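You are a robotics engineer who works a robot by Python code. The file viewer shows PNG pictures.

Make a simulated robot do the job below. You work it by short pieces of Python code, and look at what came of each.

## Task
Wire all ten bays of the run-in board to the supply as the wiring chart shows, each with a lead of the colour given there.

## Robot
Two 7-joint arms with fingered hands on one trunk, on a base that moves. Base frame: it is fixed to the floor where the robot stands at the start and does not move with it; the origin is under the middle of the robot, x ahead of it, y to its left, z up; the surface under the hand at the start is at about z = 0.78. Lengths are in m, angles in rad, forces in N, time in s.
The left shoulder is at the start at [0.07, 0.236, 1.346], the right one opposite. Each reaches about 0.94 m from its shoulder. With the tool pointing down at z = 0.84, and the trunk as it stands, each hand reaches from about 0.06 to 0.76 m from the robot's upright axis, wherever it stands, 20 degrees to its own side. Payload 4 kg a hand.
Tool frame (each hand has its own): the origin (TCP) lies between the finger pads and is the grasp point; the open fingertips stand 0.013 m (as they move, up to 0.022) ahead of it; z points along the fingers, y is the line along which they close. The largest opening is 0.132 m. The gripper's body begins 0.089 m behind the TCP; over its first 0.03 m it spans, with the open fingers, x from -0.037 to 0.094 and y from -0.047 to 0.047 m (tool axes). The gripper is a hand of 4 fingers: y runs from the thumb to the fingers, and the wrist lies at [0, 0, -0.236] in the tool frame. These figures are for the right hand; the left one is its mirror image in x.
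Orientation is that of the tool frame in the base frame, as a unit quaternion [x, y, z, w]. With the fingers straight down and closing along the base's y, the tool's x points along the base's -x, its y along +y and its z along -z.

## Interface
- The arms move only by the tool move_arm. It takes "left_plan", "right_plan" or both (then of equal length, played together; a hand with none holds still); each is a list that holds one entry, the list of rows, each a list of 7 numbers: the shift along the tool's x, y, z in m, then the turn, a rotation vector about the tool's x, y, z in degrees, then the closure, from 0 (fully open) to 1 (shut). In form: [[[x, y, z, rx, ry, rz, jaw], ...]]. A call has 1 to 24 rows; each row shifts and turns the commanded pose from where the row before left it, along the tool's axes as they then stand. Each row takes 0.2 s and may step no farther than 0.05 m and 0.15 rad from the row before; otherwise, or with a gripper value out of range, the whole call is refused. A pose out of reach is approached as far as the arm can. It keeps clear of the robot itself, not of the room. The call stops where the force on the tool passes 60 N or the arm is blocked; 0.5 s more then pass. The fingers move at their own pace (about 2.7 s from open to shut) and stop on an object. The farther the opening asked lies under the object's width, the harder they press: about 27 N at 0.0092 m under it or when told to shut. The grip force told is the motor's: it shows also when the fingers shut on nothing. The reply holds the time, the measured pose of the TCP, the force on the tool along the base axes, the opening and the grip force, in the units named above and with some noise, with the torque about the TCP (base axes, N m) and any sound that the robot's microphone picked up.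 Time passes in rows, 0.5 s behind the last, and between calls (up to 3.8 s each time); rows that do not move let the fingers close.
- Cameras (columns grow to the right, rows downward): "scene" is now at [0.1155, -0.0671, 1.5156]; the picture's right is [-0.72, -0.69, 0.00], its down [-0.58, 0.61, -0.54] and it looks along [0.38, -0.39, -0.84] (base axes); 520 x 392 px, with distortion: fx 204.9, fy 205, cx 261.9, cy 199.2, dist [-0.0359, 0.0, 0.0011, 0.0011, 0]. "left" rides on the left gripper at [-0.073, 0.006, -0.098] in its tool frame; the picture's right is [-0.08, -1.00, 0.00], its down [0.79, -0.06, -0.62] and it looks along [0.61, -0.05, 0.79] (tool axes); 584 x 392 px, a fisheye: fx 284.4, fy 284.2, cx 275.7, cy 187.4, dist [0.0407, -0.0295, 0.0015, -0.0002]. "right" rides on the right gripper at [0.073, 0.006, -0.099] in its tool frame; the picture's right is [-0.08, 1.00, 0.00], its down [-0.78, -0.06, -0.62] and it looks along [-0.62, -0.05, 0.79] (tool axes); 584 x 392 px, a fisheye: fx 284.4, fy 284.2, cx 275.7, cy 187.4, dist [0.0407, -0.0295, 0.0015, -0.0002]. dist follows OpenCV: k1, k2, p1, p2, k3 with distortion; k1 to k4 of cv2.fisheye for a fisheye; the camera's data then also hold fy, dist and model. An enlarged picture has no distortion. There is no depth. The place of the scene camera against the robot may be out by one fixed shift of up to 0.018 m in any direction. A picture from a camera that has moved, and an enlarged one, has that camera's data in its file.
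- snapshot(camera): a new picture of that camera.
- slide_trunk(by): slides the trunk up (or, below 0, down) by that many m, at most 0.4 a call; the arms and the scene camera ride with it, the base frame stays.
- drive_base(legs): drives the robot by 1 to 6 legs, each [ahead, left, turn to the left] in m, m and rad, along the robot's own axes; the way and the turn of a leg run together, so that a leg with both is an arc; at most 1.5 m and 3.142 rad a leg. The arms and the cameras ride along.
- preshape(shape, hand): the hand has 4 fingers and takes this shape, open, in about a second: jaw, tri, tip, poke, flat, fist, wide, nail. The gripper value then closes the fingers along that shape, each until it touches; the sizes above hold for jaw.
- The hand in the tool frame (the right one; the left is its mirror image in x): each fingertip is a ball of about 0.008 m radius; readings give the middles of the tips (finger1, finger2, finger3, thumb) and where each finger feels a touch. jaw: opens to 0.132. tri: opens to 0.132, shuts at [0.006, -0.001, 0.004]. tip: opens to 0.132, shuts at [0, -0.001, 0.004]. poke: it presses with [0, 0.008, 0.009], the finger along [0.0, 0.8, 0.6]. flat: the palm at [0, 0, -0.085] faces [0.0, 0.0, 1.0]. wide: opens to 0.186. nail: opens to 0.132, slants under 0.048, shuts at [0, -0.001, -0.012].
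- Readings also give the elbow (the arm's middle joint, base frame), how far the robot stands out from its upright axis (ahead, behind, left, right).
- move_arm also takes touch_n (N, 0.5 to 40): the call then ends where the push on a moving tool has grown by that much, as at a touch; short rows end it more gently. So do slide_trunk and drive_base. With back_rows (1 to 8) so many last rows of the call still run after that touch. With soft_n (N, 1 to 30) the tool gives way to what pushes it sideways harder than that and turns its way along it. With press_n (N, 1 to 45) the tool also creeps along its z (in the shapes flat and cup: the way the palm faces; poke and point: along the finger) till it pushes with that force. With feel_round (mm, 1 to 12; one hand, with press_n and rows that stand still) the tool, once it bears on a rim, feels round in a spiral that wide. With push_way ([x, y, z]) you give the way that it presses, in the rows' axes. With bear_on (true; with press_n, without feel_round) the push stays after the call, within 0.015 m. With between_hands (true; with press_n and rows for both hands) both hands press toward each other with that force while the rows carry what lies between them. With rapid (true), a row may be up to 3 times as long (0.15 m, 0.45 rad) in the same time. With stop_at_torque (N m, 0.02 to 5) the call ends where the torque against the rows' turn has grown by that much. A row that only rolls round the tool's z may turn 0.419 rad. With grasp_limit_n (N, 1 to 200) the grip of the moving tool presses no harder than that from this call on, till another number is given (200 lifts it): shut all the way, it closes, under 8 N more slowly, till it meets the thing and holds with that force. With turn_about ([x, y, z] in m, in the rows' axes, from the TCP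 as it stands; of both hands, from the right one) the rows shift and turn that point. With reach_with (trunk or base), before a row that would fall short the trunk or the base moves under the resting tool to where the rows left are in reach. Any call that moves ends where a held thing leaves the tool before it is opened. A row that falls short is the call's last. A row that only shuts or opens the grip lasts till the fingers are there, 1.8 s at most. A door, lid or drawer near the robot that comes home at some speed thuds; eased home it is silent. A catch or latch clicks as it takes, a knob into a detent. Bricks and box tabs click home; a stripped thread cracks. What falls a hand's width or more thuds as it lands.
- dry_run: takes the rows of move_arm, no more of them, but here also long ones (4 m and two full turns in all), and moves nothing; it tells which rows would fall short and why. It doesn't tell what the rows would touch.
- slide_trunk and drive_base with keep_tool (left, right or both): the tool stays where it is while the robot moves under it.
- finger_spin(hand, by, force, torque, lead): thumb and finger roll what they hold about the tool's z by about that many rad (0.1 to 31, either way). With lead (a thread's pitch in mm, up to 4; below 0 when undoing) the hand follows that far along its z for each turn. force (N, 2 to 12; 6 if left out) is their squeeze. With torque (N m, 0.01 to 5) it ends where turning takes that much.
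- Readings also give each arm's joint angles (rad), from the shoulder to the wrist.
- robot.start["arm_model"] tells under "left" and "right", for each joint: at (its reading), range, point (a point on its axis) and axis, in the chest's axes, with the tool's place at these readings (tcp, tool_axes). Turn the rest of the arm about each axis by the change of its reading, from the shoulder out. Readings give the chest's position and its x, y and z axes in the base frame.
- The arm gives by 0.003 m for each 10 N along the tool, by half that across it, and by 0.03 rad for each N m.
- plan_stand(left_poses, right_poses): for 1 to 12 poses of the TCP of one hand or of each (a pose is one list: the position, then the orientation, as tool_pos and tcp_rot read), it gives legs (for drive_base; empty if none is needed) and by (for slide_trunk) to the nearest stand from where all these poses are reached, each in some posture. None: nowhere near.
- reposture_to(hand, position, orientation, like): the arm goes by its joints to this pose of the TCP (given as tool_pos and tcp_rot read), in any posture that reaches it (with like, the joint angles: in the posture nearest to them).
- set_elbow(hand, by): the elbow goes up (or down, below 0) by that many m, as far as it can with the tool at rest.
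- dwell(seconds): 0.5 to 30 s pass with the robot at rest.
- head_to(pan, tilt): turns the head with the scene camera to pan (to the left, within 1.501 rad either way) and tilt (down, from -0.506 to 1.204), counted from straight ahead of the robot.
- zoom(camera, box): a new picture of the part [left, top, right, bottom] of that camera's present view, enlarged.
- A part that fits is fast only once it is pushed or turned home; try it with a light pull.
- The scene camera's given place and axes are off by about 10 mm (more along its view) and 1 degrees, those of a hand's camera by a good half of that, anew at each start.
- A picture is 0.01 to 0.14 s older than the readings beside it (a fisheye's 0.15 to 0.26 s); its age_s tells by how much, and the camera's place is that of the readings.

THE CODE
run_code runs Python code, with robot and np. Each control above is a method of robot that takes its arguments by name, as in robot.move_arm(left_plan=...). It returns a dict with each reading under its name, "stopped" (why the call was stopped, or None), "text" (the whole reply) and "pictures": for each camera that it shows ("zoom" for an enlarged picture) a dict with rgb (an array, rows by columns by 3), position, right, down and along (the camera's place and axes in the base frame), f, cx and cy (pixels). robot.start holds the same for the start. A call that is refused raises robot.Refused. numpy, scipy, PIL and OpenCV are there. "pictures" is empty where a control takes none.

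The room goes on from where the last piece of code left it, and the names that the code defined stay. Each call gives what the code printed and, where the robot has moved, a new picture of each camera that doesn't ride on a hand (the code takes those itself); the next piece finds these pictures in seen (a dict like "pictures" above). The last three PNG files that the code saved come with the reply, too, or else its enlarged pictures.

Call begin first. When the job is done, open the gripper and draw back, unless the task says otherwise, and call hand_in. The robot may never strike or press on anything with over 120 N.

Request:
begin()

```text
The code runs in /workdir/runs/start0.
time_s: 0.0
left_tool_pos: [0.4806, -0.0673, 1.1192]
left_tcp_rot: [0.0, 1.0, 0.001, 0.0]
left_wrist_force: [-0.3, 0.2, 0.2]
left_ft_torque: [0.02, -0.01, 0.02]
left_width: 0.1319
left_finger_force: 0.0
left_shape: jaw
left_fingertips: [[-0.0228, 0.0741, 0.0047], [0.0004, 0.0736, 0.0056], [0.0232, 0.0739, 0.005], [-0.0006, -0.0771, 0.0047]]
left_joint angles: [2.213, -0.063, -2.096, 1.656, -0.948, 0.592, -1.405]
left_elbow: [0.355, 0.1874, 1.5422]
right_tool_pos: [0.3859, -0.4977, 1.0232]
right_tcp_rot: [0.001, 1.0, 0.001, -0.001]
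right_wrist_force: [-0.6, 1.2, 0.3]
right_ft_torque: [-0.01, -0.01, 0.03]
right_width: 0.1318
right_finger_force: 0.1
right_shape: jaw
right_fingertips: [[0.023, 0.0736, 0.0052], [0.0001, 0.0735, 0.005], [-0.0232, 0.0744, 0.005], [-0.0001, -0.0742, 0.0032]]
right_joint angles: [-0.244, 1.829, 0.01, 1.995, -1.248, 0.129, 0.478]
right_elbow: [0.1225, -0.5723, 1.4243]
trunk travel left (down, up): [-0.825, 0.115]
robot x, y, heading: [-0.0001, -0.001, -0.001]
stands out: [0.581, 0.288, 0.298, 0.651]
chest position: [0.0037, -0.0025, 1.344]
chest axes: [[1.0, 0.0, -0.0029], [0.0, 1.0, 0.0022], [0.0029, -0.0022, 1.0]]
head pan, tilt: [-0.806, 0.993]
at 0 s; pictures: scene
```

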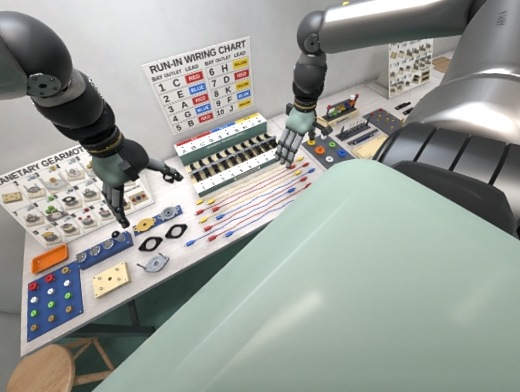

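```python
import json
from PIL import Image
print(robot.start.keys())
print({k:v for k,v in robot.start['pictures']['scene'].items() if k!='rgb'})
print(robot.start['arm_model'])
def save(p,name):
    Image.fromarray(p['rgb']).save(name)
r=robot.zoom(camera='scene',box=[135,30,265,140]); save(r['pictures']['zoom'],'a.png'); print(r['text'])
r=robot.zoom(camera='scene',box=[165,105,295,205]); save(r['pictures']['zoom'],'b.png')
r=robot.zoom(camera='scene',box=[175,150,325,260]); save(r['pictures']['zoom'],'c.png')
```

```text
dict_keys(['stopped', 'text', 'time_s', 'left_tool_pos', 'left_tcp_rot', 'left_wrist_force', 'left_ft_torque', 'left_width', 'left_finger_force', 'left_shape', 'left_fingertips', 'left_joint angles', 'left_elbow', 'right_tool_pos', 'right_tcp_rot', 'right_wrist_force', 'right_ft_torque', 'right_width', 'right_finger_force', 'right_shape', 'right_fingertips', 'right_joint angles', 'right_elbow', 'trunk travel left (down, up)', 'robot x, y, heading', 'stands out', 'chest position', 'chest axes', 'head pan, tilt', 'pictures', 'arm_model'])
{'position': array([ 0.1155, -0.0671,  1.5156]), 'right': array([-7.216e-01, -6.923e-01,  6.000e-04]), 'down': array([-0.5813,  0.6054, -0.5437]), 'along': array([ 0.376 , -0.3927, -0.8393]), 'f': 204.9, 'cx': 261.9, 'cy': 199.2, 'fy': 205.0, 'dist': array([-0.0359,  0.    ,  0.0011,  0.0011,  0.    ]), 'model': 'radial', 'age_s': 0.041}
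{'left': {'at': [2.21378, -0.06266, -2.09562, 1.65667, -0.94754, 0.59132, -1.40464], 'range': [[-1.15192, 2.96706], [-0.40143, 2.56563], [-2.56563, 2.56563], [0.03491, 2.51327], [-1.46608, 1.46608], [-2.00713, 2.00713], [-3.00197, 3.00197]], 'point': [[0.066, 0.1652, 0.0001], [0.0661, 0.2385, -0.0001], [0.1491, 0.2321, 0.0626], [0.351, 0.1901, 0.1952], [0.4296, -0.054, 0.0781], [0.473, -0.0615, 0.0132], [0.4733, -0.0617, -0.0418]], 'axis': [[0.0, -1.0, 0.0022], [-0.602, 0.0018, 0.7985], [-0.7969, 0.0613, -0.6009], [0.546, 0.4987, -0.6732], [-0.8162, 0.1353, -0.5617], [0.1652, 0.9863, -0.0026], [-0.0048, 0.0034, 1.0]], 'slides': [False, False, False, False, False, False, False], 'tcp': [0.4741, -0.0623, -0.2232], 'tool_axes': [[-1.0, -0.0001, -0.0048], [-0.0001, 1.0, -0.0034], [0.0048, -0.0034, -1.0]]}, 'right': {'at': [-0.24504, 1.8298, 0.011, 1.99404, -1.24808, 0.12968, 0.47752], 'range': [[-1.15192, 2.96706], [-0.40143, 2.56563], [-2.56563, 2.56563], [0.03491, 2.51327], [-1.46608, 1.46608], [-2.00713, 2.00713], [-3.00197, 3.00197]], 'point': [[0.066, -0.1593, 0.0008], [0.066, -0.2325, 0.001], [0.0724, -0.3332, 0.0271], [0.1179, -0.568, 0.0809], [0.3738, -0.4839, -0.0023], [0.3788, -0.4932, -0.0801], [0.3791, -0.4934, -0.1351]], 'axis': [[0.0, -1.0, 0.0022], [-0.9709, 0.0005, 0.2397], [0.0614, -0.9661, 0.2508], [0.2209, 0.2582, 0.9405], [0.4558, -0.8799, 0.1345], [0.8878, 0.4602, 0.0023], [0.0045, -0.0035, -1.0]], 'slides': [False, False, False, False, False, False, False], 'tcp': [0.3799, -0.494, -0.3164], 'tool_axes': [[-1.0, -0.0008, -0.0045], [-0.0008, 1.0, -0.0035], [0.0045, -0.0035, -1.0]]}}
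3.32 times; it has an f, cx and cy of its own
at 0 s; pictures: a.png, b.png, c.png
```

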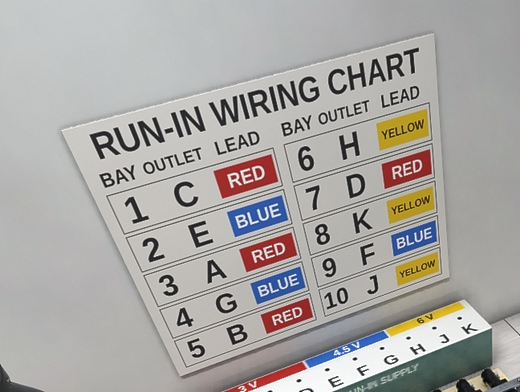

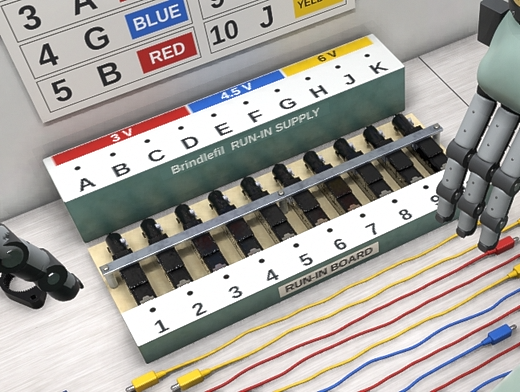

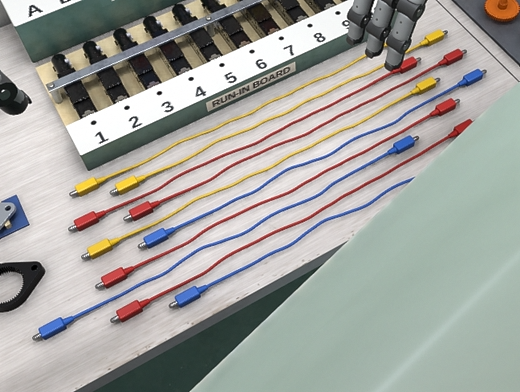

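```python
import cv2, time
from scipy.spatial.transform import Rotation as Rot
np.set_printoptions(precision=4,suppress=True,linewidth=150)
def camR(p): return np.array([p['right'],p['down'],p['along']]).T
def ray(p,uv):
    uv=np.array(uv,float).reshape(-1,1,2)
    K=np.array([[p['f'],0,p['cx']],[0,p.get('fy',p['f']),p['cy']],[0,0,1]])
    m=p.get('model')
    if m=='fisheye':
        n=cv2.fisheye.undistortPoints(uv,K,np.array(p['dist'],float))
    elif m=='radial':
        n=cv2.undistortPointsIter(uv,K,np.array(p['dist'],float),None,None,(3,100,1e-9))
    else:
        n=(uv-[p['cx'],p['cy']])/[K[0,0],K[1,1]]
    n=n.reshape(-1,2)
    d=np.c_[n,np.ones(len(n))]@camR(p).T
    return d/np.linalg.norm(d,axis=1)[:,None]
def onz(p,uv,z):
    d=ray(p,uv); o=np.array(p['position'])
    return o+d*((z-o[2])/d[:,2])[:,None]
def proj(p,X):
    X=np.array(X,float).reshape(-1,3)
    c=(X-p['position'])@camR(p)
    K=np.array([[p['f'],0,p['cx']],[0,p.get('fy',p['f']),p['cy']],[0,0,1]])
    m=p.get('model')
    if m=='fisheye':
        r=np.hypot(c[:,0],c[:,1]); th=np.arctan2(r,c[:,2]); k=p['dist']
        td=th*(1+k[0]*th**2+k[1]*th**4+k[2]*th**6+k[3]*th**8)
        s=td/np.maximum(r,1e-12)
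        return np.c_[c[:,0]*s*K[0,0]+K[0,2],c[:,1]*s*K[1,1]+K[1,2]]
    elif m=='radial':
        return cv2.projectPoints(c,np.zeros(3),np.zeros(3),K,np.array(p['dist'],float))[0].reshape(-1,2)
    return c[:,:2]/c[:,2:]*[K[0,0],K[1,1]]+[K[0,2],K[1,2]]
def snap(c):
    r=robot.snapshot(camera=c); return r['pictures'][c]
def zoom(c,box):
    r=robot.zoom(camera=c,box=[int(b) for b in box]); return r['pictures']['zoom']
S0=robot.start['pictures']['scene']
print(onz(S0,[[196,202],[187,244],[304,157],[301,172],[23,357],[199,198],[280,162],[25,236],[165,140]],0.78))
pl=snap('left');pr=snap('right')
print({k:v for k,v in pr.items() if k!='rgb'})
save(pl,'a.png');save(pr,'b.png')
```

```text
[[ 0.6378 -0.2067  0.78  ]
 [ 0.5097 -0.0706  0.78  ]
 [ 0.4671 -0.7354  0.78  ]
 [ 0.418  -0.6479  0.78  ]
 [ 0.5753  0.4998  0.78  ]
 [ 0.645  -0.2279  0.78  ]
 [ 0.5307 -0.6274  0.78  ]
 [ 1.0153  0.3795  0.78  ]
 [ 1.0803 -0.3245  0.78  ]]
{'position': array([ 0.3128, -0.4944,  1.1216]), 'right': array([0.0772, 0.9971, 0.0012]), 'down': array([ 0.786 , -0.0616,  0.6152]), 'along': array([ 0.6134, -0.0465, -0.7883]), 'f': 284.4, 'cx': 275.7, 'cy': 187.4, 'fy': 284.2, 'dist': array([ 0.0407, -0.0295,  0.0015, -0.0002]), 'model': 'fisheye', 'age_s': 0.251}
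at 0 s; pictures: a.png, b.png
```

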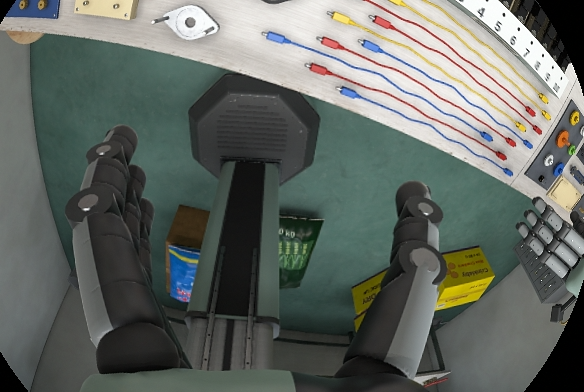

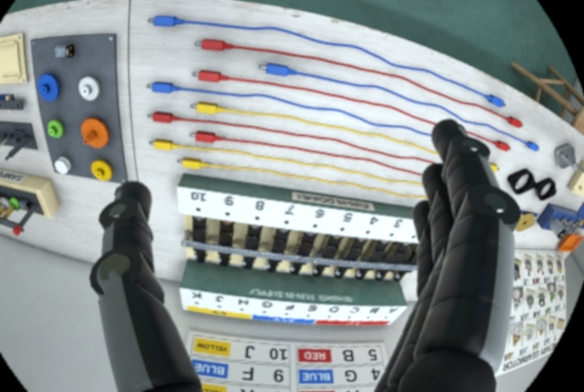

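```python
def ortho(p,x0,x1,y0,y1,z,res=0.001,grid=0.05,R=None,o=None):
    # image: up = +x, left = +y  (frame R,o optional)
    xs=np.arange(x1,x0,-res); ys=np.arange(y1,y0,-res)
    XX,YY=np.meshgrid(xs,ys,indexing='ij')
    P=np.c_[XX.ravel(),YY.ravel(),np.full(XX.size,z)]
    if R is not None: P=P@R.T+o
    uv=proj(p,P).astype(np.float32).reshape(len(xs),len(ys),2)
    im=cv2.remap(p['rgb'],uv[...,0],uv[...,1],cv2.INTER_CUBIC)
    im=np.ascontiguousarray(im)
    if grid:
        ov=im.copy()
        for x in np.arange(np.ceil(x0/grid)*grid,x1,grid):
            r=int(round((x1-x)/res)); cv2.line(ov,(0,r),(im.shape[1],r),(0,255,0),1); cv2.putText(im,'%.3g'%round(x,4),(2,r-2),0,0.4,(255,0,255),1);cv2.putText(ov,'%.3g'%round(x,4),(2,r-2),0,0.4,(255,0,255),1)
        for y in np.arange(np.ceil(y0/grid)*grid,y1,grid):
            c=int(round((y1-y)/res)); cv2.line(ov,(c,0),(c,im.shape[0]),(0,255,0),1); cv2.putText(im,'%.3g'%round(y,4),(c+2,12),0,0.4,(255,0,255),1);cv2.putText(ov,'%.3g'%round(y,4),(c+2,12),0,0.4,(255,0,255),1)
        im=cv2.addWeighted(im,0.7,ov,0.3,0)
    return im
def sv(im,name): Image.fromarray(im).save(name)
sv(ortho(S0,0.2,1.0,-1.0,0.2,0.78,0.0012,0.1),'a.png')
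sv(ortho(pr,0.2,1.0,-1.0,0.2,0.78,0.0012,0.1),'b.png')
sv(ortho(pl,0.2,1.0,-1.0,0.2,0.78,0.0012,0.1),'c.png')
```

```text
at 0 s; pictures: a.png, b.png, c.png
```

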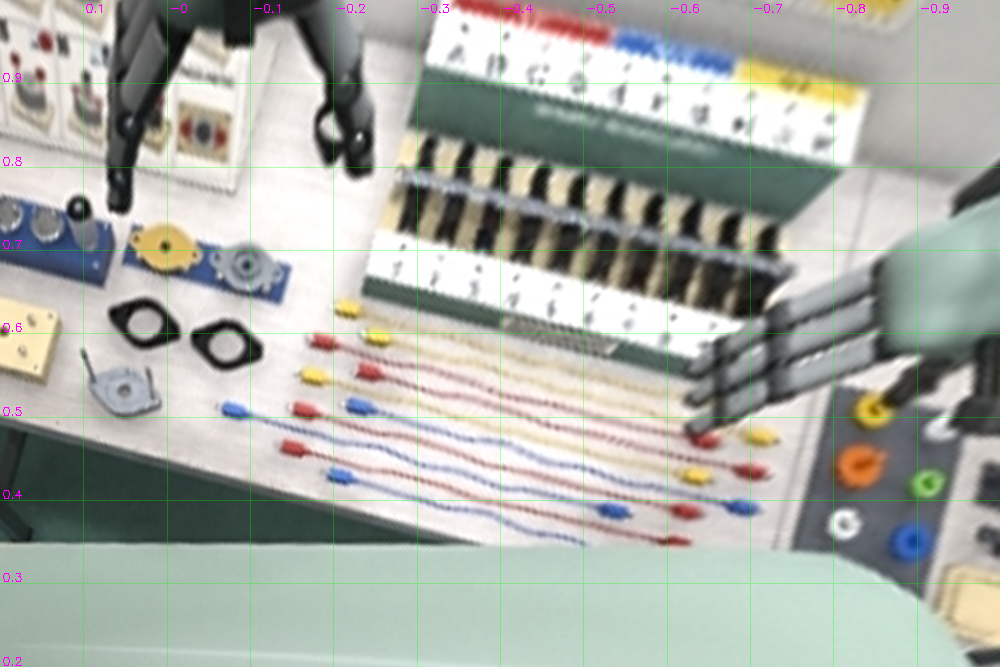

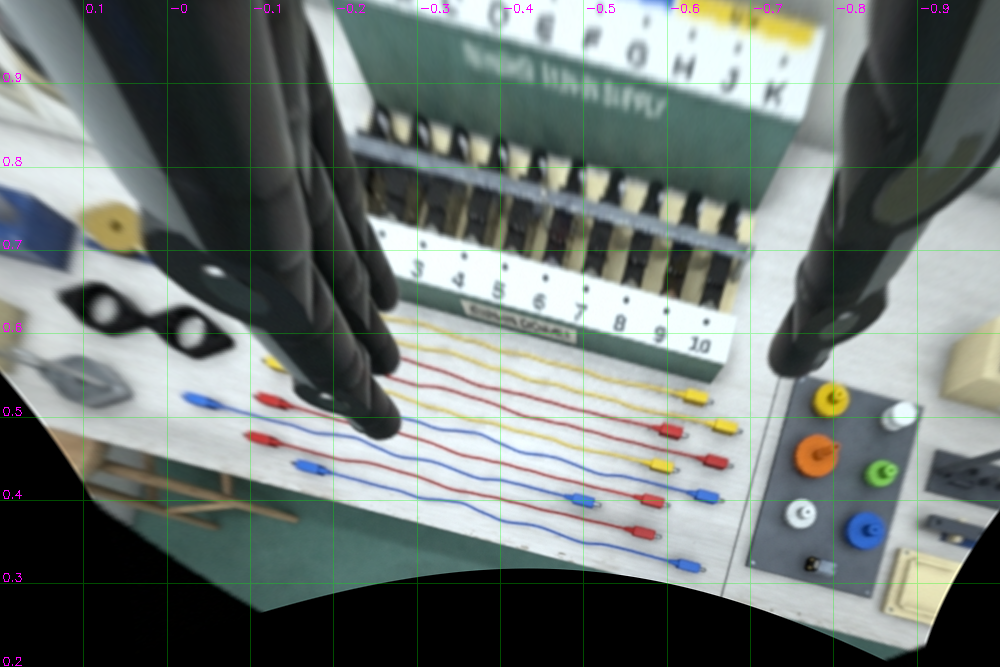

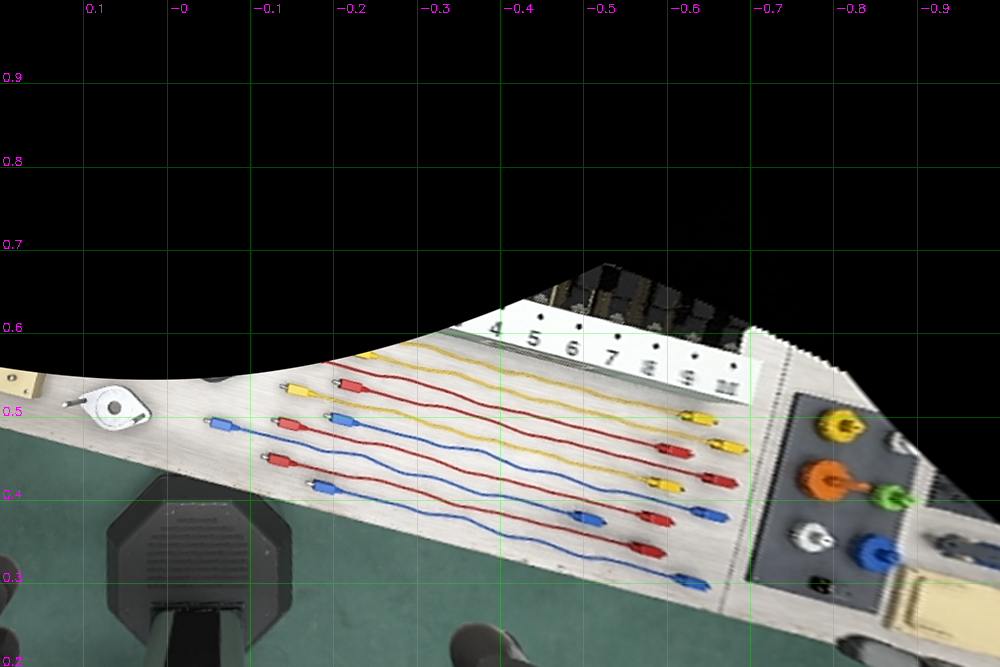

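```python
save(zoom('left',[255,10,400,105]),'a.png')
save(zoom('right',[140,90,290,225]),'b.png')
save(zoom('right',[170,170,330,330]),'c.png')
```

```text
at 0 s; pictures: a.png, b.png, c.png
```

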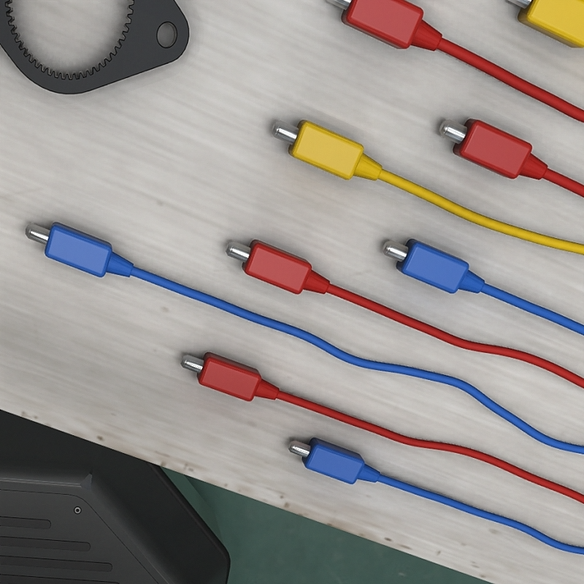

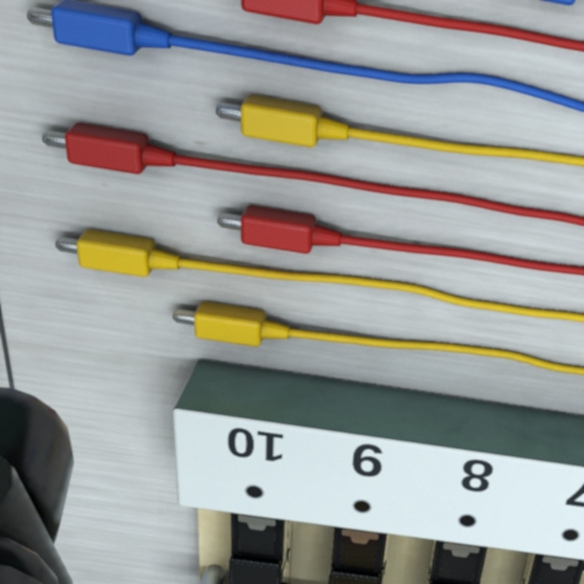

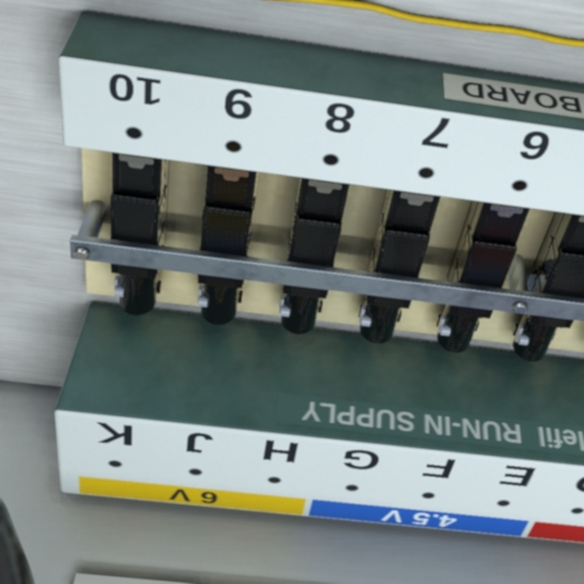

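```python
sv(ortho(pl,-1.2,0.8,-1.4,0.8,0.0,0.0025,0.2),'a.png')
r=robot.head_to(pan=0.0,tilt=1.1); print(r['text']); save(r['pictures']['scene'],'b.png') if 'scene' in r['pictures'] else None
```

```text
time_s: 1.5
left_tool_pos: [0.4805, -0.0671, 1.1194]
left_tcp_rot: [0.0, 1.0, 0.001, 0.0]
left_wrist_force: [-0.2, 0.3, -0.4]
left_ft_torque: [0.01, -0.01, 0.02]
left_width: 0.1319
left_finger_force: 0.0
left_shape: jaw
left_fingertips: [[-0.0228, 0.0741, 0.0047], [0.0004, 0.0736, 0.0056], [0.0232, 0.0739, 0.005], [-0.0006, -0.0771, 0.0047]]
left_joint angles: [2.215, -0.063, -2.096, 1.656, -0.948, 0.593, -1.405]
left_elbow: [0.3534, 0.1859, 1.5416]
right_tool_pos: [0.3855, -0.4978, 1.0229]
right_tcp_rot: [0.001, 1.0, 0.001, -0.001]
right_wrist_force: [0.3, 0.8, 0.1]
right_ft_torque: [0.0, 0.02, 0.02]
right_width: 0.1318
right_finger_force: 0.0
right_shape: jaw
right_fingertips: [[0.023, 0.0736, 0.0052], [0.0001, 0.0735, 0.005], [-0.0232, 0.0744, 0.005], [-0.0001, -0.0742, 0.0032]]
right_joint angles: [-0.244, 1.829, 0.009, 1.993, -1.25, 0.131, 0.476]
right_elbow: [0.1213, -0.5725, 1.4245]
trunk travel left (down, up): [-0.825, 0.115]
robot x, y, heading: [-0.0001, -0.001, -0.001]
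stands out: [0.581, 0.288, 0.298, 0.651]
chest position: [0.0037, -0.0025, 1.344]
chest axes: [[1.0, 0.0, -0.003], [0.0, 1.0, 0.0022], [0.003, -0.0022, 1.0]]
head pan, tilt: [-0.002, 1.1]
at 2 s; pictures: scene, a.png
```

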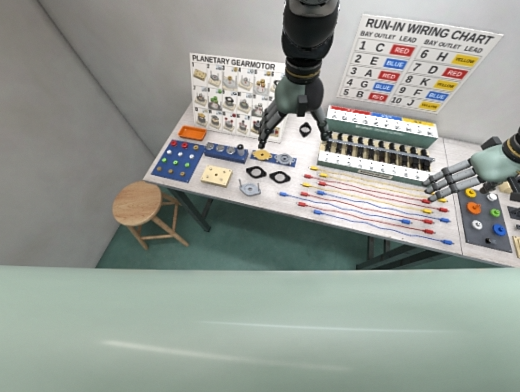

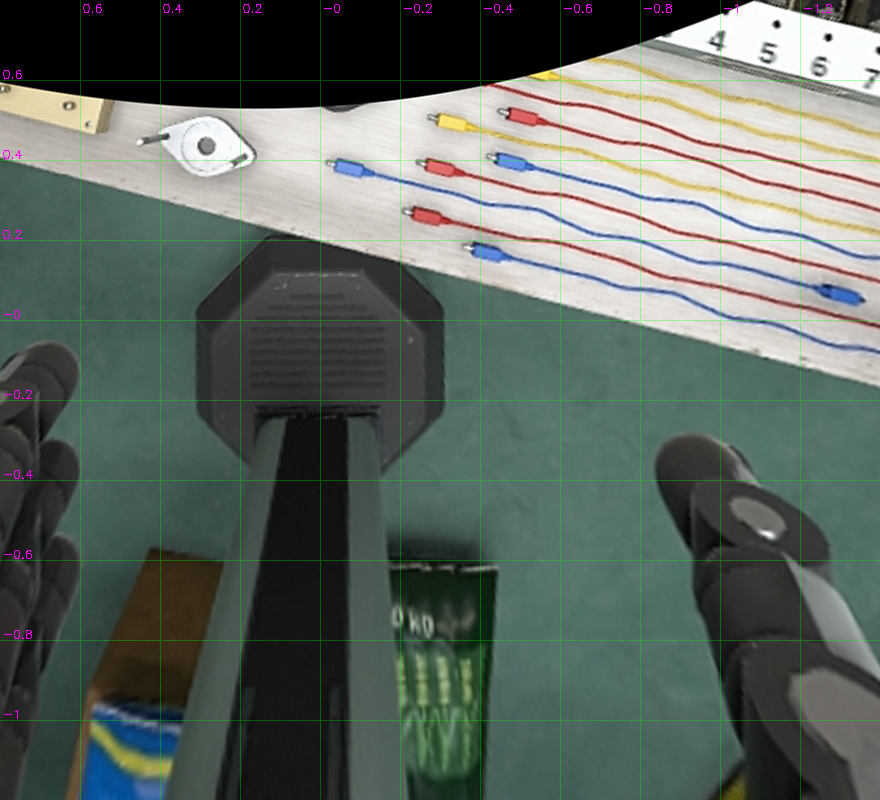

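```python
r=robot.drive_base(legs=[[0,0,-0.243],[0.14,-0.27,0]]); print(r['text'])
r=robot.head_to(pan=0.0,tilt=0.95)
save(snap('left'),'a.png');save(snap('right'),'b.png')
```

```text
time_s: 4.7
left_tool_pos: [0.5195, -0.476, 1.1209]
left_tcp_rot: [0.122, 0.992, 0.0, -0.001]
left_wrist_force: [0.5, -0.9, -0.4]
left_ft_torque: [0.0, 0.0, 0.03]
left_width: 0.1319
left_finger_force: 0.0
left_shape: jaw
left_fingertips: [[-0.0228, 0.0741, 0.0047], [0.0004, 0.0736, 0.0056], [0.0232, 0.0739, 0.005], [-0.0006, -0.0771, 0.0047]]
left_joint angles: [2.215, -0.059, -2.096, 1.66, -0.948, 0.592, -1.405]
left_elbow: [0.4591, -0.2011, 1.5417]
right_tool_pos: [0.3219, -0.8703, 1.0264]
right_tcp_rot: [0.123, 0.992, 0.0, 0.001]
right_wrist_force: [0.2, -0.6, -0.7]
right_ft_torque: [0.03, 0.02, -0.02]
right_width: 0.1318
right_finger_force: 0.0
right_shape: jaw
right_fingertips: [[0.023, 0.0736, 0.0052], [0.0001, 0.0735, 0.005], [-0.0232, 0.0744, 0.005], [-0.0001, -0.0742, 0.0032]]
right_joint angles: [-0.246, 1.829, 0.012, 1.997, -1.248, 0.131, 0.48]
right_elbow: [0.0478, -0.8785, 1.4231]
trunk travel left (down, up): [-0.825, 0.115]
robot x, y, heading: [0.0704, -0.2935, -0.251]
stands out: [0.579, 0.288, 0.3, 0.648]
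chest position: [0.0723, -0.2952, 1.3455]
chest axes: [[0.9696, -0.2446, -0.0018], [0.2446, 0.9696, 0.0003], [0.0017, -0.0007, 1.0]]
head pan, tilt: [-0.002, 1.1]
at 6 s; pictures: scene, a.png, b.png
```

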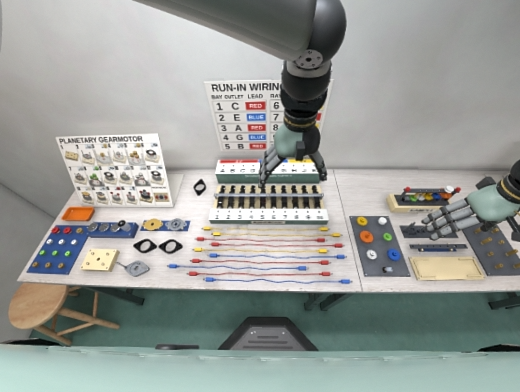

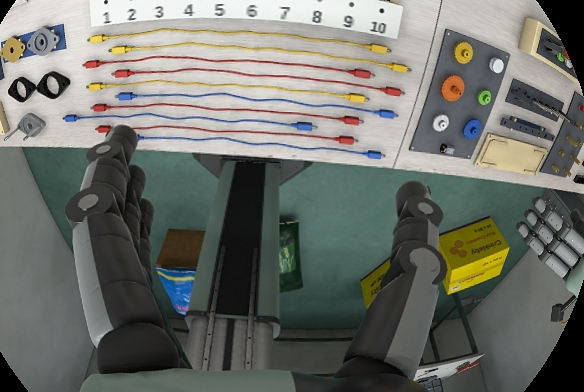

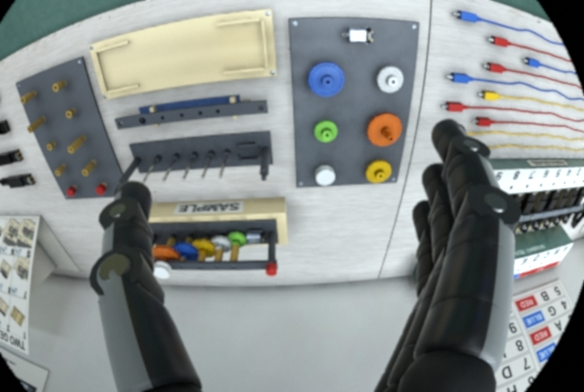

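```python
LAST={}
def upd(r):
    LAST.update({k:v for k,v in r.items() if k!='pictures'}); return r
upd(robot.dwell(seconds=0.5))
TH=np.radians(-14.0)
RW=Rot.from_euler('z',TH).as_matrix()   # work frame (u ahead, v left, z)
def toW(p): return np.array(p)@RW
def toB(p): return np.array(p)@RW.T
def pose(h):
    return toW(LAST[h+'_tool_pos']), RW.T@Rot.from_quat(LAST[h+'_tcp_rot']).as_matrix()
AM=robot.start['arm_model']
def fk(h,q,full=False):
    m=AM[h]; R=np.eye(3); t=np.zeros(3); pts=[];axs=[]
    for i in range(7):
        a=np.array(m['axis'][i]); a=a/np.linalg.norm(a); p=np.array(m['point'][i])
        pts.append(R@p+t); axs.append(R@a)
        Ri=Rot.from_rotvec(a*(q[i]-m['at'][i])).as_matrix()
        t=t+R@(p-Ri@p); R=R@Ri
    C=RW.T@np.array(LAST['chest axes']).T; c=toW(LAST['chest position'])
    P=C@(R@np.array(m['tcp'])+t)+c; RR=C@R@np.array(m['tool_axes']).T
    if full: return P,RR,np.array(pts)@C.T+c,np.array(axs)@C.T
    return P,RR
for h in ['left','right']:
    print(fk(h,LAST[h+'_joint angles']),pose(h))
print(LAST['chest axes'],toW(LAST['chest position']))
from scipy.optimize import least_squares
def ik(h,p,R,q0,w=0.02):
    rng=np.array(AM[h]['range']); q0=np.clip(q0,rng[:,0]+1e-3,rng[:,1]-1e-3); mid=rng.mean(1); half=(rng[:,1]-rng[:,0])/2
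    def f(q):
        P,RR=fk(h,q)
        return np.r_[(P-p)*10,Rot.from_matrix(R.T@RR).as_rotvec()*2,w*((q-mid)/half)**3]
    s=least_squares(f,q0,bounds=(rng[:,0],rng[:,1]),max_nfev=60)
    return s.x,np.linalg.norm(s.fun[:6]),np.min(np.minimum(s.x-rng[:,0],rng[:,1]-s.x))
def Rzx(z,x):
    z=np.array(z,float);z/=np.linalg.norm(z);x=np.array(x,float);x=x-z*(x@z);x/=np.linalg.norm(x)
    return np.c_[x,np.cross(z,x),z]
sv(ortho(snap('left'),0.35,0.8,-0.7,0.15,0.78,0.001,0.05,R=RW,o=np.zeros(3)),'a.png')
sv(ortho(seen['scene'],0.35,1.1,-0.7,0.15,0.78,0.001,0.05,R=RW,o=np.zeros(3)),'b.png')
```

```text
(array([ 0.6179, -0.336 ,  1.1212]), array([[-1.    ,  0.0022,  0.0008],
       [ 0.0022,  1.    , -0.0004],
       [-0.0008, -0.0004, -1.    ]])) (array([ 0.6195, -0.3377,  1.1186]), array([[-1.    ,  0.0024, -0.0042],
       [ 0.0024,  1.    ,  0.0015],
       [ 0.0042,  0.0015, -1.    ]]))
(array([ 0.5226, -0.7681,  1.0271]), array([[-1.    ,  0.0025,  0.0012],
       [ 0.0025,  1.    , -0.0012],
       [-0.0012, -0.0012, -1.    ]])) (array([ 0.525 , -0.7697,  1.0244]), array([[-1.    ,  0.0024, -0.0002],
       [ 0.0024,  1.    ,  0.002 ],
       [ 0.0002,  0.002 , -1.    ]]))
[[0.9696, -0.2447, -0.003], [0.2447, 0.9696, 0.0023], [0.0023, -0.003, 1.0]] [ 0.1447 -0.2737  1.3455]
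at 6 s; pictures: scene, a.png, b.png
```

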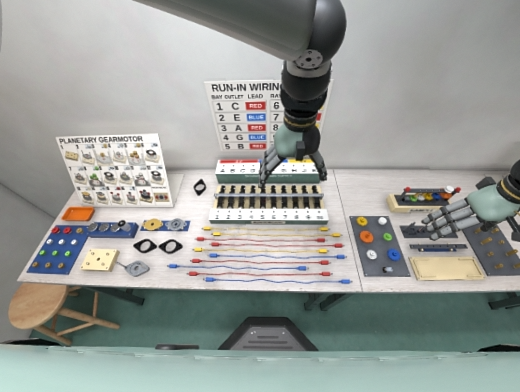

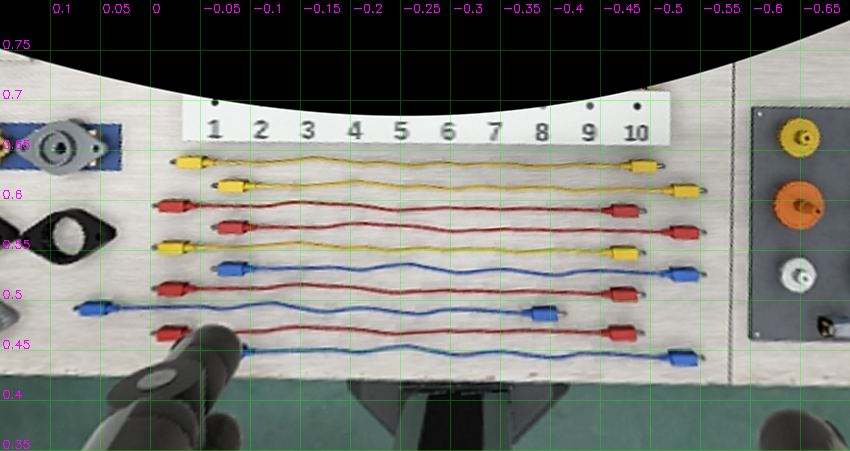

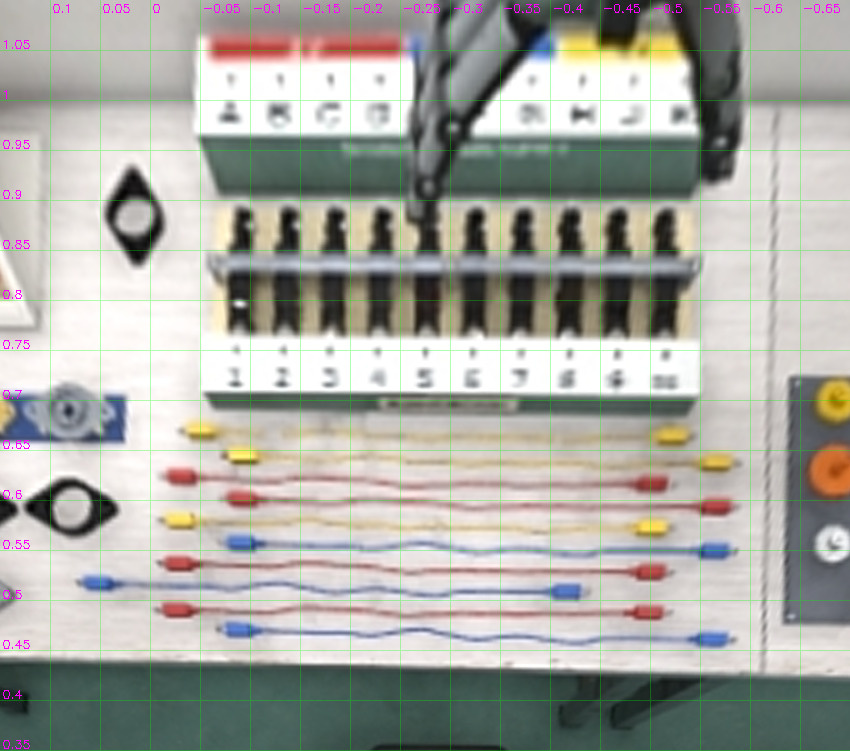

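```python
def quatB(R): return Rot.from_matrix(RW@R).as_quat().tolist()
JAW={'left':0.0,'right':0.0}
def mkrows(p0,R0,way,jaw0,ds=0.04,da=0.13,nmin=1):
    # way: list of (p,R,jaw or None)
    rows=[];p=np.array(p0,float);R=R0.copy();j=jaw0
    for (p1,R1,j1) in way:
        p1=np.array(p1,float); j1=j if j1 is None else j1
        rv=Rot.from_matrix(R.T@R1).as_rotvec()
        n=int(max(nmin,np.ceil(np.linalg.norm(p1-p)/ds),np.ceil(np.linalg.norm(rv)/da)))
        d=(p1-p)/n
        for i in range(n):
            rows.append([*(R.T@d),*np.degrees(rv/n),j1])
            R=R@Rot.from_rotvec(rv/n).as_matrix()
        p=p1;j=j1
    return [[float(x) for x in r] for r in rows],j
def brief(r,hs=('left','right')):
    s='t=%.1f stop=%s'%(r['time_s'],r['stopped'])
    for h in hs:
        p,R=pose(h); s+='\n  %s p=%s z=%s x=%s F=%s w=%.4f g=%.1f'%(h,p,R[:,2].round(3),R[:,0].round(3),toW(r[h+'_wrist_force']).round(1),r[h+'_width'],r[h+'_finger_force'])
    extra=[l for l in r['text'].split('\n') if not any(l.startswith(k) for k in ['time_s','left_','right_','trunk travel','robot x','stands out','chest ','head pan'])]
    if extra: s+='\n  '+' | '.join(extra)
    print(s)
def go(h,p=None,R=None,jaw=None,ds=0.04,da=0.13,way=None,quiet=False,nmin=1,**kw):
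    p0,R0=pose(h)
    if way is None: way=[(p0 if p is None else p,R0 if R is None else R,jaw)]
    rows,j=mkrows(p0,R0,way,JAW[h],ds,da,nmin)
    for i in range(0,len(rows),24):
        r=upd(robot.move_arm(**{h+'_plan':[rows[i:i+24]]},**kw))
        JAW[h]=rows[min(i+23,len(rows)-1)][6]
        if r['stopped']: break
    if not quiet or r['stopped']: brief(r,(h,))
    return r
DN=np.array([0,0,-1.]);UU=np.array([1.,0,0]);VV=np.array([0,1.,0])
RR0=Rzx(DN,-UU); RL0=Rzx(DN,UU)
qr,e,m=ik('right',np.array([0.55,-0.45,1.03]),RR0,np.array(LAST['right_joint angles'])); print(qr,e,m)
for q0 in [qr,qr*[1,1,-1,1,-1,1,-1],qr*[1,1,1,1,1,-1,-1],qr*[1,1,-1,1,1,-1,-1]]:
    ql,e,m=ik('left',np.array([0.55,-0.09,1.03]),RL0,q0); print(ql,e,m,fk('left',ql,True)[2][3])
```

```text
[-1.0039  2.5474  0.8499  2.2464 -0.9981  0.1408  1.52  ] 0.0004948371106994084 0.018204349486597327
[-0.9972  2.5385  0.8408  2.2518 -0.9956  0.1395  1.5189] 0.0004838808099090079 0.02717231709239254 [0.4746 0.1416 1.4906]
[-0.9972  2.5385  0.8407  2.2519 -0.9956  0.1395  1.5189] 0.0004838874422874751 0.027156486983463513 [0.4746 0.1416 1.4907]
[-0.9972  2.5385  0.8407  2.2519 -0.9956  0.1395  1.5189] 0.0004838726745375236 0.027161238424874945 [0.4746 0.1416 1.4906]
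[-0.9972  2.5385  0.8408  2.2518 -0.9956  0.1395  1.5189] 0.00048392573409855664 0.027176865153573093 [0.4746 0.1416 1.4906]
at 6 s; pictures: none, as the robot has not moved
```

```python
r=upd(robot.slide_trunk(by=0.08)); brief(r)
pL=np.array([0.56,-0.03,1.10])
ql,e,m=ik('left',pL,RL0,np.array([-0.25,1.83,0.0,2.0,-1.25,0.13,0.48])); print(ql,e,m,fk('left',ql,True)[2][3])
r=upd(robot.reposture_to(hand='left',position=toB(pL).tolist(),orientation=quatB(RL0),like=ql.tolist())); brief(r); print(r['left_joint angles'])
r=go('right',[0.56,-0.5,1.08],RR0); print(r['right_joint angles'])
save(snap('left'),'a.png');save(snap('right'),'b.png')
```

```text
t=7.8 stop=None
  left p=[ 0.6218 -0.3377  1.1992] z=[-0.004  0.002 -1.   ] x=[-1.     0.002  0.004] F=[ 0.1 -0.1 -0.8] w=0.1319 g=0.1
  right p=[ 0.5245 -0.7704  1.1037] z=[-0.002  0.002 -1.   ] x=[-1.     0.002  0.002] F=[ 0.3  0.1 -1.1] w=0.1318 g=0.1
[-0.9302  2.4249  0.681   2.2284 -0.9548  0.1273  1.34  ] 0.0003532179441423471 0.1407202964692309 [0.4476 0.1786 1.5708]
t=16.4 stop=None
  left p=[ 0.5601 -0.0289  1.1005] z=[-0.006  0.001 -1.   ] x=[ 1.     0.002 -0.006] F=[-0.2 -0.   0.7] w=0.1320 g=0.1
  right p=[ 0.5242 -0.7684  1.1047] z=[-0.002  0.002 -1.   ] x=[-1.     0.002  0.002] F=[1.1 0.1 0.4] w=0.1318 g=0.1
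[-0.911, 2.438, 0.649, 2.232, -0.929, 0.131, 1.342]
t=18.9 stop=None
  right p=[ 0.5596 -0.4985  1.0801] z=[-0.002 -0.    -1.   ] x=[-1.     0.002  0.002] F=[-0.3 -0.4  0. ] w=0.1318 g=0.0
  right joints allow a turn about the tool's z of: [1.571, -4.363]
[-0.969, 2.492, 0.649, 2.217, -0.885, 0.089, 1.375]
at 19 s; pictures: scene, a.png, b.png
```

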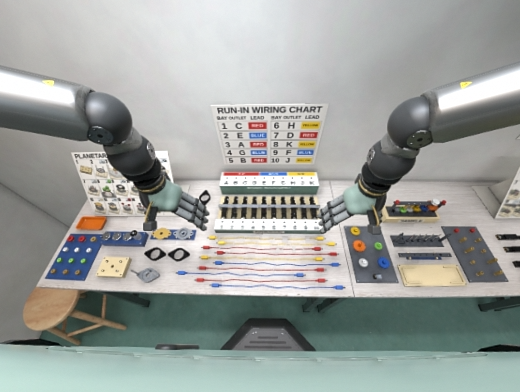

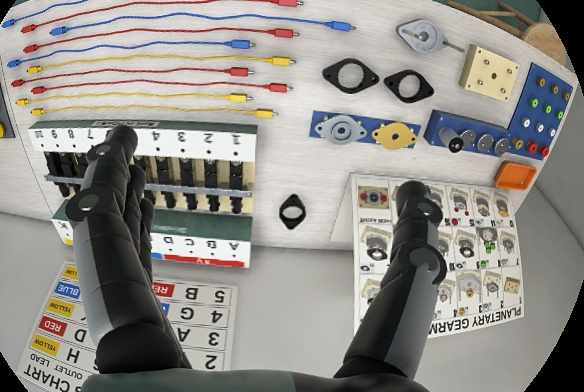

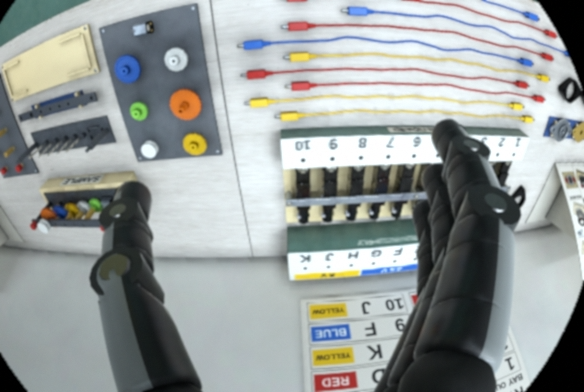

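```python
def setjaw(h,j,n=2,**kw):
    r=upd(robot.move_arm(**{h+'_plan':[[[0,0,0,0,0,0,float(j)]]*n]},**kw)); JAW[h]=j; return r
ims=[]
for sh in ['tri','tip','nail']:
    r=upd(robot.preshape(shape=sh,hand='right')); JAW['right']=0
    print(sh,r['right_width'],r['right_fingertips'])
    for j in [0.5,0.7,0.8,0.9,1.0]:
        r=setjaw('right',j,3); print(' ',j,r['right_width'],r['right_finger_force'],r['right_fingertips'])
        if j==0.9:
            a=zoom('scene',[305,165,395,245])['rgb']; b=snap('right')['rgb']
            ims.append(np.hstack([cv2.resize(a,(441,392)),b]))
sv(np.vstack(ims),'a.png')
print(r['text'])
```

```text
tri 0.1319 [[0.023, 0.0736, 0.0052], [0.0001, 0.0735, 0.005], [-0.0224, 0.0998, -0.01], [0.0, -0.076, 0.0042]]
  0.5 0.066 0.0 [[0.0229, 0.0407, 0.0053], [0.0008, 0.0413, 0.0045], [-0.0228, 0.1027, -0.0119], [0.0001, -0.0426, 0.0033]]
  0.7 0.0402 0.0 [[0.0229, 0.0267, 0.0051], [0.0004, 0.0272, 0.0045], [-0.023, 0.097, -0.0083], [0.0, -0.0287, 0.003]]
  0.8 0.0252 0.1 [[0.023, 0.0207, 0.0065], [0.0006, 0.0212, 0.0056], [-0.024, 0.0996, -0.01], [-0.0003, -0.0223, 0.0035]]
  0.9 0.0125 0.0 [[0.0224, 0.0146, 0.0051], [-0.0007, 0.0144, 0.0049], [-0.0225, 0.1017, -0.0118], [0.0001, -0.0171, 0.0043]]
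  1.0 0.0001 27.3 [[0.0233, -0.0152, -0.0045], [-0.0009, 0.0081, 0.0062], [-0.023, 0.0884, -0.0016], [-0.0003, -0.0019, 0.0009]]
tip 0.132 [[0.0224, 0.0981, -0.0083], [0.0003, 0.0674, 0.0077], [-0.0232, 0.0993, -0.0091], [0.0003, -0.067, 0.0073]]
  0.5 0.0649 0.2 [[0.0228, 0.1005, -0.0105], [0.0008, 0.0401, 0.0046], [-0.0229, 0.1011, -0.0099], [0.0002, -0.0417, 0.0038]]
  0.7 0.0397 0.0 [[0.0227, 0.0982, -0.0095], [0.0009, 0.0269, 0.0048], [-0.0229, 0.1023, -0.012], [-0.0001, -0.0293, 0.0024]]
  0.8 0.0272 0.0 [[0.0228, 0.1025, -0.0114], [0.0, 0.0208, 0.0044], [-0.0234, 0.1008, -0.0104], [0.0002, -0.0223, 0.0025]]
  0.9 0.0138 0.1 [[0.0228, 0.0997, -0.0093], [-0.0006, 0.014, 0.0052], [-0.0235, 0.1035, -0.0133], [-0.0005, -0.0161, 0.003]]
  1.0 0.0 27.1 [[0.0231, 0.0913, -0.0035], [-0.0006, 0.0039, 0.0047], [-0.0221, 0.0942, -0.0045], [-0.0001, -0.0066, 0.0035]]
nail 0.1313 [[0.0227, 0.099, -0.0092], [0.0003, 0.0674, 0.0081], [-0.0236, 0.1002, -0.0101], [0.0001, -0.0683, 0.006]]
  0.5 0.0663 0.1 [[0.0232, 0.0981, -0.008], [-0.0001, 0.0394, 0.0026], [-0.0229, 0.1017, -0.0113], [-0.0005, -0.0406, 0.0]]
  0.7 0.0381 0.0 [[0.0229, 0.1001, -0.0103], [-0.0004, 0.0278, -0.011], [-0.0229, 0.1004, -0.0105], [-0.0003, -0.0297, -0.0128]]
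  0.8 0.027 0.1 [[0.0228, 0.1021, -0.0106], [0.0006, 0.0215, -0.0105], [-0.0233, 0.1035, -0.0127], [0.0001, -0.023, -0.0114]]
  0.9 0.0131 0.0 [[0.0229, 0.1009, -0.0113], [0.0003, 0.0147, -0.0113], [-0.0232, 0.0999, -0.0092], [-0.0002, -0.016, -0.0134]]
  1.0 0.0002 26.8 [[0.023, 0.0911, -0.0027], [0.0007, 0.0039, -0.0119], [-0.0225, 0.0909, -0.002], [0.0, -0.0066, -0.014]]
time_s: 50.0
left_tool_pos: [0.5367, -0.164, 1.0992]
left_tcp_rot: [0.993, -0.122, -0.003, -0.001]
left_wrist_force: [-0.8, 0.4, 0.4]
left_mean force: [0.19, -0.03, 0.05]
left_ft_torque: [0.0, 0.0, 0.04]
left_width: 0.132
left_finger_force: 0.0
left_shape: jaw
left_fingertips: [[-0.0228, 0.0741, 0.0047], [0.0004, 0.0736, 0.0056], [0.0232, 0.0739, 0.005], [-0.0006, -0.0771, 0.0047]]
left_joint angles: [-0.911, 2.438, 0.649, 2.234, -0.93, 0.131, 1.344]
left_elbow: [0.4761, 0.0622, 1.5763]
right_tool_pos: [0.4213, -0.6202, 1.0814]
right_tcp_rot: [0.123, 0.992, 0.0, -0.001]
right_wrist_force: [-0.3, 0.2, 0.2]
right_mean force: [-0.18, 0.11, -0.15]
right_ft_torque: [-0.03, 0.01, 0.03]
right_width: 0.0002
right_finger_force: 26.8
right_shape: nail
right_fingertips: [[0.023, 0.0911, -0.0027], [0.0007, 0.0039, -0.0119], [-0.0225, 0.0909, -0.002], [0.0, -0.0066, -0.014]]
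right_joint angles: [-0.967, 2.491, 0.649, 2.22, -0.885, 0.089, 1.375]
right_elbow: [0.2779, -0.7938, 1.57]
right joints allow a turn about the tool's z of: [1.571, -4.363]
trunk travel left (down, up): [-0.905, 0.035]
robot x, y, heading: [0.0705, -0.2938, -0.251]
stands out: [0.468, 0.288, 0.527, 0.512]
chest position: [0.0758, -0.2969, 1.4275]
chest axes: [[0.9696, -0.2447, -0.0033], [0.2447, 0.9696, -0.0001], [0.0032, -0.0007, 1.0]]
head pan, tilt: [-0.002, 0.951]
at 50 s; pictures: scene, a.png
```

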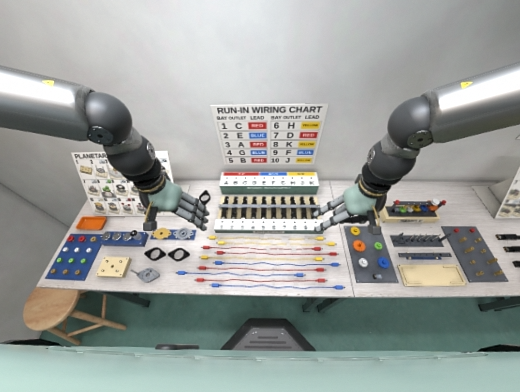

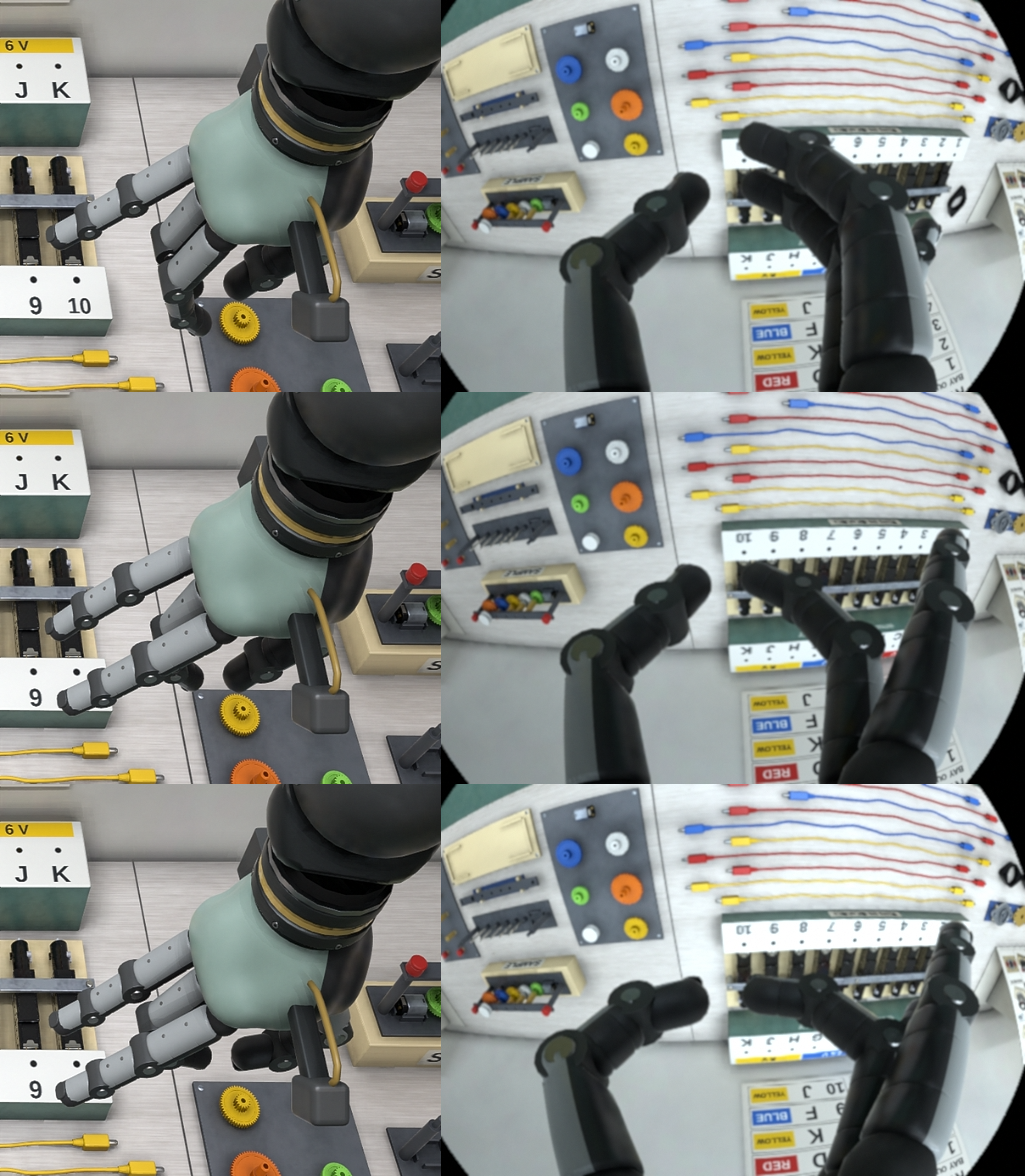

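```python
r=setjaw('right',0.5,3)
for h in ['left','right']:
    upd(robot.preshape(shape='tip',hand=h)); JAW[h]=0
def Wpic(p):
    q=dict(p); q['position']=toW(p['position'])
    for k in ['right','down','along']: q[k]=toW(p[k])
    return q
def rsnap(c): 
    r=upd(robot.snapshot(camera=c)); return Wpic(r['pictures'][c])
def rzoom(c,box):
    r=upd(robot.zoom(camera=c,box=[int(round(b)) for b in box])); return Wpic(r['pictures']['zoom'])
go('right',[0.68,-0.42,0.99],RR0)
go('left',[0.66,-0.06,1.02],RL0)
robot.dwell(seconds=0.6)
a=rsnap('right'); b=rsnap('left'); save(a,'a.png'); save(b,'b.png')
z=rzoom('right',[180,60,380,260]); print({k:v for k,v in z.items() if k!='rgb'},z['rgb'].shape); save(z,'c.png')
print({k:v for k,v in a.items() if k!='rgb'})
r=robot.snapshot(camera='right'); print(r.keys()); print(r['text'])
```

```text
t=54.4 stop=None
  right p=[ 0.6017 -0.4704  1.0474] z=[ 0.    -0.002 -1.   ] x=[-1.     0.002 -0.   ] F=[ 0.4 -0.2  1.1] w=0.1304 g=0.1
  right hand out of reach, approached as far as the arm can: row 2 (row 2: joint 1, 2 at its end (1 is at the shoulder); short by 0.007 m and 0.0 rad) | right joints allow a turn about the tool's z of: [1.571, -4.189]
t=56.3 stop=None
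  left p=[ 0.6333 -0.0509  1.0403] z=[ 0.005 -0.005 -1.   ] x=[1.    0.002 0.005] F=[-0.7  0.2  0.3] w=0.1320 g=0.0
  left hand out of reach, approached as far as the arm can: row 4 (row 4: joint 1, 2 at its end (1 is at the shoulder); short by 0.035 m and 0.0 rad) | left joints allow a turn about the tool's z of: [4.189, -1.745]
{'position': array([ 0.5281, -0.4661,  1.1474]), 'right': array([ 0.0785,  0.9969, -0.0009]), 'down': array([ 0.7823, -0.0611,  0.6199]), 'along': array([ 0.6179, -0.0492, -0.7846]), 'f': 747.5, 'cx': 278.0, 'cy': 377.0, 'age_s': 0.25} (584, 584, 3)
{'position': array([ 0.5281, -0.4661,  1.1474]), 'right': array([ 0.0785,  0.9969, -0.0009]), 'down': array([ 0.7823, -0.0611,  0.6199]), 'along': array([ 0.6179, -0.0492, -0.7846]), 'f': 284.4, 'cx': 275.7, 'cy': 187.4, 'fy': 284.2, 'dist': array([ 0.0407, -0.0295,  0.0015, -0.0002]), 'model': 'fisheye', 'age_s': 0.25}
dict_keys(['stopped', 'text', 'taken', 'pictures'])
taken
at 57 s; pictures: scene, a.png, b.png, c.png
```

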